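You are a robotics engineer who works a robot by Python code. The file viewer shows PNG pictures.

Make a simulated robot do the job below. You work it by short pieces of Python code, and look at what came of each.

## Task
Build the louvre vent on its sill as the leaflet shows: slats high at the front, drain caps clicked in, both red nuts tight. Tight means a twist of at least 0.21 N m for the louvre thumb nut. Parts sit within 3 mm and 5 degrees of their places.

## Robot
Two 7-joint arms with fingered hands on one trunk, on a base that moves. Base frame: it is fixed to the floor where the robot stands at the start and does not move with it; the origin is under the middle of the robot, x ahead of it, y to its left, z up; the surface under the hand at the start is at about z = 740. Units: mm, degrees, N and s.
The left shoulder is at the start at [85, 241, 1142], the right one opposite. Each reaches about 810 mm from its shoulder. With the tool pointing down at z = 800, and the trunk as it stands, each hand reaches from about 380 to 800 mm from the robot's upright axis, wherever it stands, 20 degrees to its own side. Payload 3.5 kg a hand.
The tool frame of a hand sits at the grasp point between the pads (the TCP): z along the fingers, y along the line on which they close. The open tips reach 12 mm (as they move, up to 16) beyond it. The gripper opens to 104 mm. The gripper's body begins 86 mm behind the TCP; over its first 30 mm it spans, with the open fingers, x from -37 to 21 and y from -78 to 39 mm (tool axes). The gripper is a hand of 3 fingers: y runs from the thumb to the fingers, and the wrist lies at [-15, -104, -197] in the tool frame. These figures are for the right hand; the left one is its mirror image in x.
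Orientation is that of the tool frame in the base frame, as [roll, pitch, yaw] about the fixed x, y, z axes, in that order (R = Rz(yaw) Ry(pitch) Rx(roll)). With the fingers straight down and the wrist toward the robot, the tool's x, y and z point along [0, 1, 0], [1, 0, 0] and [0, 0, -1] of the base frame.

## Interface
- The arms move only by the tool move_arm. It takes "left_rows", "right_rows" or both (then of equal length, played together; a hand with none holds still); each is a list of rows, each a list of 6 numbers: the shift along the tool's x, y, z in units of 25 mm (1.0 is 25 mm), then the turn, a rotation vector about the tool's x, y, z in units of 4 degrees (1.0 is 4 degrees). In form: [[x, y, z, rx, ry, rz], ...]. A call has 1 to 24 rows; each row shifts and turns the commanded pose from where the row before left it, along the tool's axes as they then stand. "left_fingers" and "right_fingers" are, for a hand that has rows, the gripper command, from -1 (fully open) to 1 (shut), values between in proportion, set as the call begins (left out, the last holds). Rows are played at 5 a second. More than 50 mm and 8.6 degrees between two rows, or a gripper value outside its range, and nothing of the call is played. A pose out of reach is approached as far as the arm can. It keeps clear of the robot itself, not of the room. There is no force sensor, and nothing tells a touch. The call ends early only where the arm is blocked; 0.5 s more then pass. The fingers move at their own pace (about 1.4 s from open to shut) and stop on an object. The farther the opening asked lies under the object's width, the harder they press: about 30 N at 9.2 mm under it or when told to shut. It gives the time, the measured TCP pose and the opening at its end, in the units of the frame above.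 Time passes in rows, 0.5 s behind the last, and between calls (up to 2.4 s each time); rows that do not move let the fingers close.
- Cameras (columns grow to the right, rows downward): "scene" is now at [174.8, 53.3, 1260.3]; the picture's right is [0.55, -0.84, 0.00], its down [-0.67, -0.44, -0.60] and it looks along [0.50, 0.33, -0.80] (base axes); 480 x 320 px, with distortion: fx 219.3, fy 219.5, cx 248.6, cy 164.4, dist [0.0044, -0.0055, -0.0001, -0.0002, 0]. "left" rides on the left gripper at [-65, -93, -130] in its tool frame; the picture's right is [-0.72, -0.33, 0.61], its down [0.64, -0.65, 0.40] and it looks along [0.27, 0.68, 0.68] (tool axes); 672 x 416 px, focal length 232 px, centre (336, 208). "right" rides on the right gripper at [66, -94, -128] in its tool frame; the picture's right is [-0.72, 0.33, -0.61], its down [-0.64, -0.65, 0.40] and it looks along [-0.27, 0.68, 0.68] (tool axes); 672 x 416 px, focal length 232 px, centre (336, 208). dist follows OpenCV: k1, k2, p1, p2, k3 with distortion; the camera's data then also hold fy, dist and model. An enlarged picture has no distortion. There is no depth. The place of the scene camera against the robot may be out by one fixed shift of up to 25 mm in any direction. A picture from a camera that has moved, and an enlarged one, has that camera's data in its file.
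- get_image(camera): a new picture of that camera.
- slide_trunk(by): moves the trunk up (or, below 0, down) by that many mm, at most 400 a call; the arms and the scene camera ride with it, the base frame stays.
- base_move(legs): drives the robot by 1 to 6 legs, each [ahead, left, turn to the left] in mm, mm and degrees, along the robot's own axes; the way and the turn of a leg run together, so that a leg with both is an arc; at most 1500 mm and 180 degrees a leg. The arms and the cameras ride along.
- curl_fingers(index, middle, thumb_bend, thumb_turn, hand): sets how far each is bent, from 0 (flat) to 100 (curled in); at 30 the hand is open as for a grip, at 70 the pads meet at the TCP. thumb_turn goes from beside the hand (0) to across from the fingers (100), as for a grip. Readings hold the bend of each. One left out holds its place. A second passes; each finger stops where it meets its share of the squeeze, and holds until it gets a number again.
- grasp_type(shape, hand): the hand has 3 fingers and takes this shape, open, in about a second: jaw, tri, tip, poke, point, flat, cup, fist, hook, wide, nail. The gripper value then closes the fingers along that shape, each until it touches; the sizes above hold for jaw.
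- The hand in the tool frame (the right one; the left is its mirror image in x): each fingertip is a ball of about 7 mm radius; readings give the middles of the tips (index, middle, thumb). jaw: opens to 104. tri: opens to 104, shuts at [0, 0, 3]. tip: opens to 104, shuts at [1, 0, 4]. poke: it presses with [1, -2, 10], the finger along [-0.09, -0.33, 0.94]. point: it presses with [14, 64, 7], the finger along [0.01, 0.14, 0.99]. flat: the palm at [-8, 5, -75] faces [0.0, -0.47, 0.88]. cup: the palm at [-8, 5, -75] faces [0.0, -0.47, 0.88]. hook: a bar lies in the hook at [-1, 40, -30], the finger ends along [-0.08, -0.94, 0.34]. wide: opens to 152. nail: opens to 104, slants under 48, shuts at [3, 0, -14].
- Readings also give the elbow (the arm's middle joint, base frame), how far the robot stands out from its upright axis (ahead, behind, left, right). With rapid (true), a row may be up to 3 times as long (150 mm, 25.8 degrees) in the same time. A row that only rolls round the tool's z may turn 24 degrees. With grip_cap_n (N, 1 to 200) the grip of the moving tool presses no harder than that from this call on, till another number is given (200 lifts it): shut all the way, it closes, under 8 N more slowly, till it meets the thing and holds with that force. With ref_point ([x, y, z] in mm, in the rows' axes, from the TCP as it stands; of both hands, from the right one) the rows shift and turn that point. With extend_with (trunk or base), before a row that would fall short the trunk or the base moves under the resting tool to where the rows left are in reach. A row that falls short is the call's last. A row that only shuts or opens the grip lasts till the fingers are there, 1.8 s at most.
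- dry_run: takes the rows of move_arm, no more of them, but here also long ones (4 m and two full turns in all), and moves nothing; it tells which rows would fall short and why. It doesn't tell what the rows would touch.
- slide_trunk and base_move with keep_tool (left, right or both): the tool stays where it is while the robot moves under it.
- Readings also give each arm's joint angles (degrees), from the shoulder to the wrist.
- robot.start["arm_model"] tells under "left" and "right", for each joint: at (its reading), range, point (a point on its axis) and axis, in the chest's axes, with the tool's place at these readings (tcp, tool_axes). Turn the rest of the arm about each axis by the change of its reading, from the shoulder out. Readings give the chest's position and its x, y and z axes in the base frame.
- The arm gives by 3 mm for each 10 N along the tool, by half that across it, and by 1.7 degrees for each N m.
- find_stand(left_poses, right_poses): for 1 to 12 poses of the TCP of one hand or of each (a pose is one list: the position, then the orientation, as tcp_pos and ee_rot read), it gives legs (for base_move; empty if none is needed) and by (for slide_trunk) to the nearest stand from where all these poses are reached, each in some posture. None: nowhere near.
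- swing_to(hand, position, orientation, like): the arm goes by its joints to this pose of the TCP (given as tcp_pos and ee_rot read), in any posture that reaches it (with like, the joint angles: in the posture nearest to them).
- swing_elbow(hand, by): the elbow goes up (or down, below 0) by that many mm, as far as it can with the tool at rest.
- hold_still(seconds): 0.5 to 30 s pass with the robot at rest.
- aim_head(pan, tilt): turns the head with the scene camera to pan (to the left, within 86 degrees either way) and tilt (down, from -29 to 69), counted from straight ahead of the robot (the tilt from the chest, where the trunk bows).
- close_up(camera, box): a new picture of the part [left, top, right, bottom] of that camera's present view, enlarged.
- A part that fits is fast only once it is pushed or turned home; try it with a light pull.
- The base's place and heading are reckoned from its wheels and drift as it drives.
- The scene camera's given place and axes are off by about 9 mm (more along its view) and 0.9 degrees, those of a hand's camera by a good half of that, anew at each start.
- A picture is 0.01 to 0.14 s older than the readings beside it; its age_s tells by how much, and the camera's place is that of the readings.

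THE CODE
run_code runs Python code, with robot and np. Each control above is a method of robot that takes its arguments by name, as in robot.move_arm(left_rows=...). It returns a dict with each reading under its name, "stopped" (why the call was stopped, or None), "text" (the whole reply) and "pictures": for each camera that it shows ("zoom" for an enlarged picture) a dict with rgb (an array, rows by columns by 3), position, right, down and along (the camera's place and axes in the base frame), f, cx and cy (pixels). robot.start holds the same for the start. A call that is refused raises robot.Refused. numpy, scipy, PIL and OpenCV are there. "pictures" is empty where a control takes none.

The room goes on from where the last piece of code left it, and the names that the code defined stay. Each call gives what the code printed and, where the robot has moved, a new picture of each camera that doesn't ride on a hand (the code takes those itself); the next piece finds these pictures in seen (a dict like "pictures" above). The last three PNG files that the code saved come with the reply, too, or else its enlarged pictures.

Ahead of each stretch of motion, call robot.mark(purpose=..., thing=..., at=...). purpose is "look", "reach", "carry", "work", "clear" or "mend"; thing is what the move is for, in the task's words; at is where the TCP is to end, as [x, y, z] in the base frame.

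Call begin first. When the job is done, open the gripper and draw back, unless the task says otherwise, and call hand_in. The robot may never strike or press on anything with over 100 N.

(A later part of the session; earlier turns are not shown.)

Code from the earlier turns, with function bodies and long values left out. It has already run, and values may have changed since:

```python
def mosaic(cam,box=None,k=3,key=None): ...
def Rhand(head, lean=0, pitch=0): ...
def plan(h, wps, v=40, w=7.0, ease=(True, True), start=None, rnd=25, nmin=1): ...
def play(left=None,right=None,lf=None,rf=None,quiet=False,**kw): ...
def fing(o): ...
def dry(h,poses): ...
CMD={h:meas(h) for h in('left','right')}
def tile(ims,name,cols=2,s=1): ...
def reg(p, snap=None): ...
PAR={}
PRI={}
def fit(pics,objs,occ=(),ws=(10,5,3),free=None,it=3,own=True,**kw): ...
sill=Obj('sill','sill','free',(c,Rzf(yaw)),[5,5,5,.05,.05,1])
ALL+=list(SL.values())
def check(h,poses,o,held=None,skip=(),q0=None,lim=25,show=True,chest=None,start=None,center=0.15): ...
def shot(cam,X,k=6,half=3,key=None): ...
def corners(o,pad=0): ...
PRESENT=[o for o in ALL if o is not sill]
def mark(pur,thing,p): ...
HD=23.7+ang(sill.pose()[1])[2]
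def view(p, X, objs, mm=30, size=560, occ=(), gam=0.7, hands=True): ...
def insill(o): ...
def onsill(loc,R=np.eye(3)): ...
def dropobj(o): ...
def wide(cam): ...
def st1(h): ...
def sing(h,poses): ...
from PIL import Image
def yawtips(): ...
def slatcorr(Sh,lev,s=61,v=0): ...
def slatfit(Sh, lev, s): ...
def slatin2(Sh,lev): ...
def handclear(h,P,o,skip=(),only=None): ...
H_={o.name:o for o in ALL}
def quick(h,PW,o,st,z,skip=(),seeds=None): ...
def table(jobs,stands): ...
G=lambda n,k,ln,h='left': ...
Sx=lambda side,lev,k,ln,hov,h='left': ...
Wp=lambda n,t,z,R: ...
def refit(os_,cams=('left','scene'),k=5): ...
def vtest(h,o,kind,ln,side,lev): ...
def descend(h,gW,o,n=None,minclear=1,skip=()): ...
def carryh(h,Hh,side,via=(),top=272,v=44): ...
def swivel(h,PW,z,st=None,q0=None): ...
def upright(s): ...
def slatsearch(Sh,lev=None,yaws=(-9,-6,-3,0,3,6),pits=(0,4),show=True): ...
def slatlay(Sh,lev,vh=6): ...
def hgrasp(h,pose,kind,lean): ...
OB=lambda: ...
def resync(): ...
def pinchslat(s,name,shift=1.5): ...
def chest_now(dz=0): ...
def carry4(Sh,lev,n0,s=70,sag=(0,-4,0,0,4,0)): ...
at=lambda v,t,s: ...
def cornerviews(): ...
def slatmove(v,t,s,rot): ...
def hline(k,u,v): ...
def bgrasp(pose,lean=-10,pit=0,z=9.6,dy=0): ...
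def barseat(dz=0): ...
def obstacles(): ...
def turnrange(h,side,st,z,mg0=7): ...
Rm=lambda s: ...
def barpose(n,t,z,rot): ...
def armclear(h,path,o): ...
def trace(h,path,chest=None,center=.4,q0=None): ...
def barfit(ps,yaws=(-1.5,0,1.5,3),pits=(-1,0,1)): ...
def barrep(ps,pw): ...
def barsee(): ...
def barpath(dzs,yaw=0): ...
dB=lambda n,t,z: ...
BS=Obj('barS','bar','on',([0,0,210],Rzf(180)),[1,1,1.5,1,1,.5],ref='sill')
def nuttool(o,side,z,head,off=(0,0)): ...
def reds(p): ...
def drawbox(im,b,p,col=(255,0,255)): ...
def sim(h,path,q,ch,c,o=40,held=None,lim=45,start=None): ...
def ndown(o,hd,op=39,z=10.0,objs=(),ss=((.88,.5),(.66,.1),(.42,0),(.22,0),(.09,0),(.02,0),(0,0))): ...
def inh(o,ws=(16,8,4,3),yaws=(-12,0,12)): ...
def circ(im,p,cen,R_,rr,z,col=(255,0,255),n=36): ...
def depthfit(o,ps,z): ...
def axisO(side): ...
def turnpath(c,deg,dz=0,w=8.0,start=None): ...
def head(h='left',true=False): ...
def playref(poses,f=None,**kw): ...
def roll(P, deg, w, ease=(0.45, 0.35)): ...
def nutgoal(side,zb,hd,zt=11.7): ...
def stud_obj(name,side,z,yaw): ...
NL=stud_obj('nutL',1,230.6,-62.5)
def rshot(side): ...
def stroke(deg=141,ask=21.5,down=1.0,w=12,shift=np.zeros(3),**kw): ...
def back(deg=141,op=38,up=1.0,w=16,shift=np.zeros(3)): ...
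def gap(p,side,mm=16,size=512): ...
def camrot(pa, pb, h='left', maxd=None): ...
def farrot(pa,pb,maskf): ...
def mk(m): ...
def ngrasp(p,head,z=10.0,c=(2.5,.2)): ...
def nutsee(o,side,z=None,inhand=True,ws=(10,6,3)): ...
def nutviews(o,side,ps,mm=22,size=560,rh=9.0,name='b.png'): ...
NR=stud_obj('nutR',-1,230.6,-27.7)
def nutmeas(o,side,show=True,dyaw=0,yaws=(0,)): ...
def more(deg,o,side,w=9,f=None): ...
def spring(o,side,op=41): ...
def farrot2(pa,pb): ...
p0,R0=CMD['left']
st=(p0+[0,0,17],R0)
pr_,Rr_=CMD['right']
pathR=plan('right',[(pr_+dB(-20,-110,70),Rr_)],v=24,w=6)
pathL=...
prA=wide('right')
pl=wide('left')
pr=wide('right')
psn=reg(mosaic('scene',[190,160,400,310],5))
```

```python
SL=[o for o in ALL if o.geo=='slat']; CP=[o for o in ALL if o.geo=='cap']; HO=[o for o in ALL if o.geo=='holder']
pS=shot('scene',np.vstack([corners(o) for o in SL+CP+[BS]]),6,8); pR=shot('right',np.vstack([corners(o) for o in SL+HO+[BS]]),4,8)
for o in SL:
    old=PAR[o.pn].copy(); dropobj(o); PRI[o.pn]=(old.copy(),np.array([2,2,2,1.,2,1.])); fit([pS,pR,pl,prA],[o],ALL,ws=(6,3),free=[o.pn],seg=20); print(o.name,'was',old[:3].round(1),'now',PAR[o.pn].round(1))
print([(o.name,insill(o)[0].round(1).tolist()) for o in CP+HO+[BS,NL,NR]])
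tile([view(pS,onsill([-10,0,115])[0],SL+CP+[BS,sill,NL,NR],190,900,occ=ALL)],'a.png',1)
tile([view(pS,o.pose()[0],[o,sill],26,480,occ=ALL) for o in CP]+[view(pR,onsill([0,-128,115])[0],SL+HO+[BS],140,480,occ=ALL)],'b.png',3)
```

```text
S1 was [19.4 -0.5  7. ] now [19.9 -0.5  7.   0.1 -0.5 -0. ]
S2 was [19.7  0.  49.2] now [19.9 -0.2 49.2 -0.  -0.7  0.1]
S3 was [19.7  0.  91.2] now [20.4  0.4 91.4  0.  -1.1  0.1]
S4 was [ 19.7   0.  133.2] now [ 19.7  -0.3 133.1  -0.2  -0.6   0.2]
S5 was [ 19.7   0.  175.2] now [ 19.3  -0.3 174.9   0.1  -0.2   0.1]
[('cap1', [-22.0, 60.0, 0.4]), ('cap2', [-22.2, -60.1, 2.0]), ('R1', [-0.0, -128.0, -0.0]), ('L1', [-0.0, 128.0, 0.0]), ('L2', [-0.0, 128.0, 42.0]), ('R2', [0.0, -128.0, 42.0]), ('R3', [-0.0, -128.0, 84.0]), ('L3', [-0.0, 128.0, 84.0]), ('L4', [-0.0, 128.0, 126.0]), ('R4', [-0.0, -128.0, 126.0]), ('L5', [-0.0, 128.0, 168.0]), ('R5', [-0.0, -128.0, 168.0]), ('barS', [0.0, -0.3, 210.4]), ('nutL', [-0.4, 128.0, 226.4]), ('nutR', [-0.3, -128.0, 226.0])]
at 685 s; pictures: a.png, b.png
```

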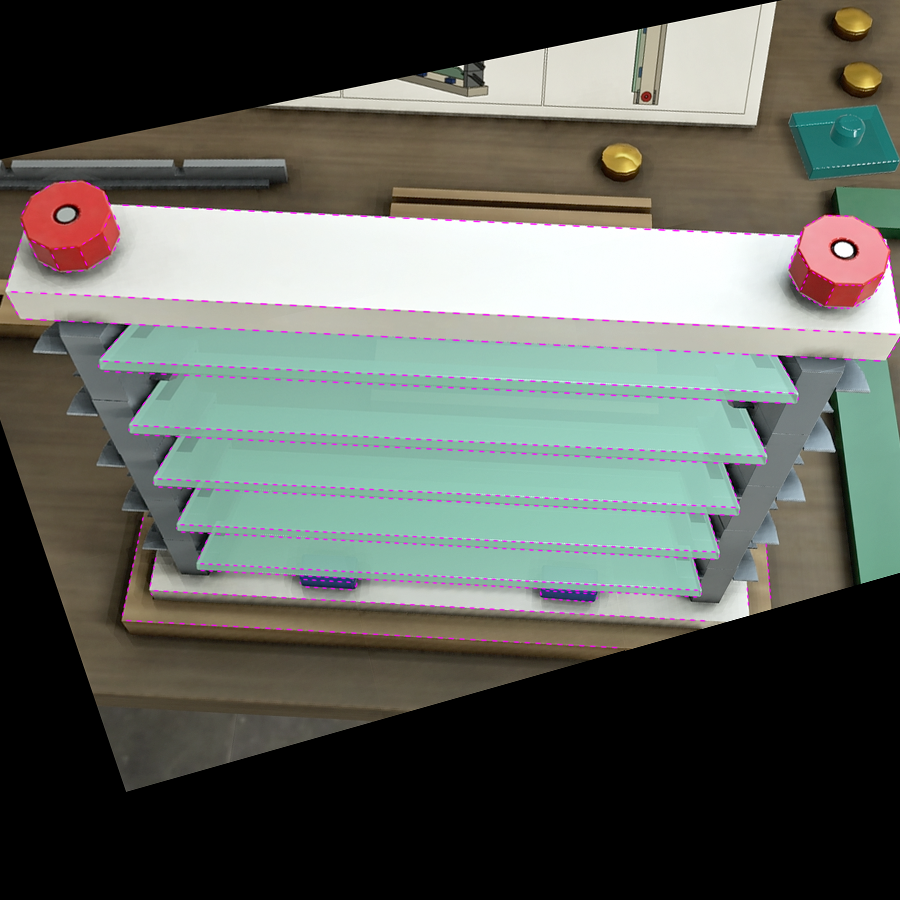

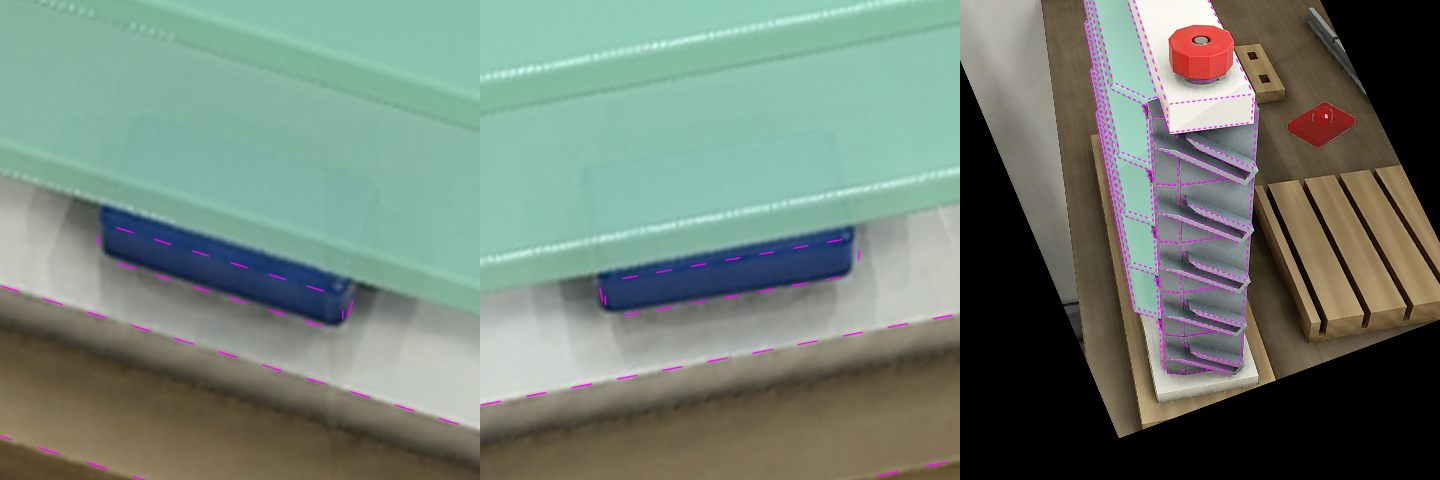

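Request:
hand_in()

```text
Handed in.
```

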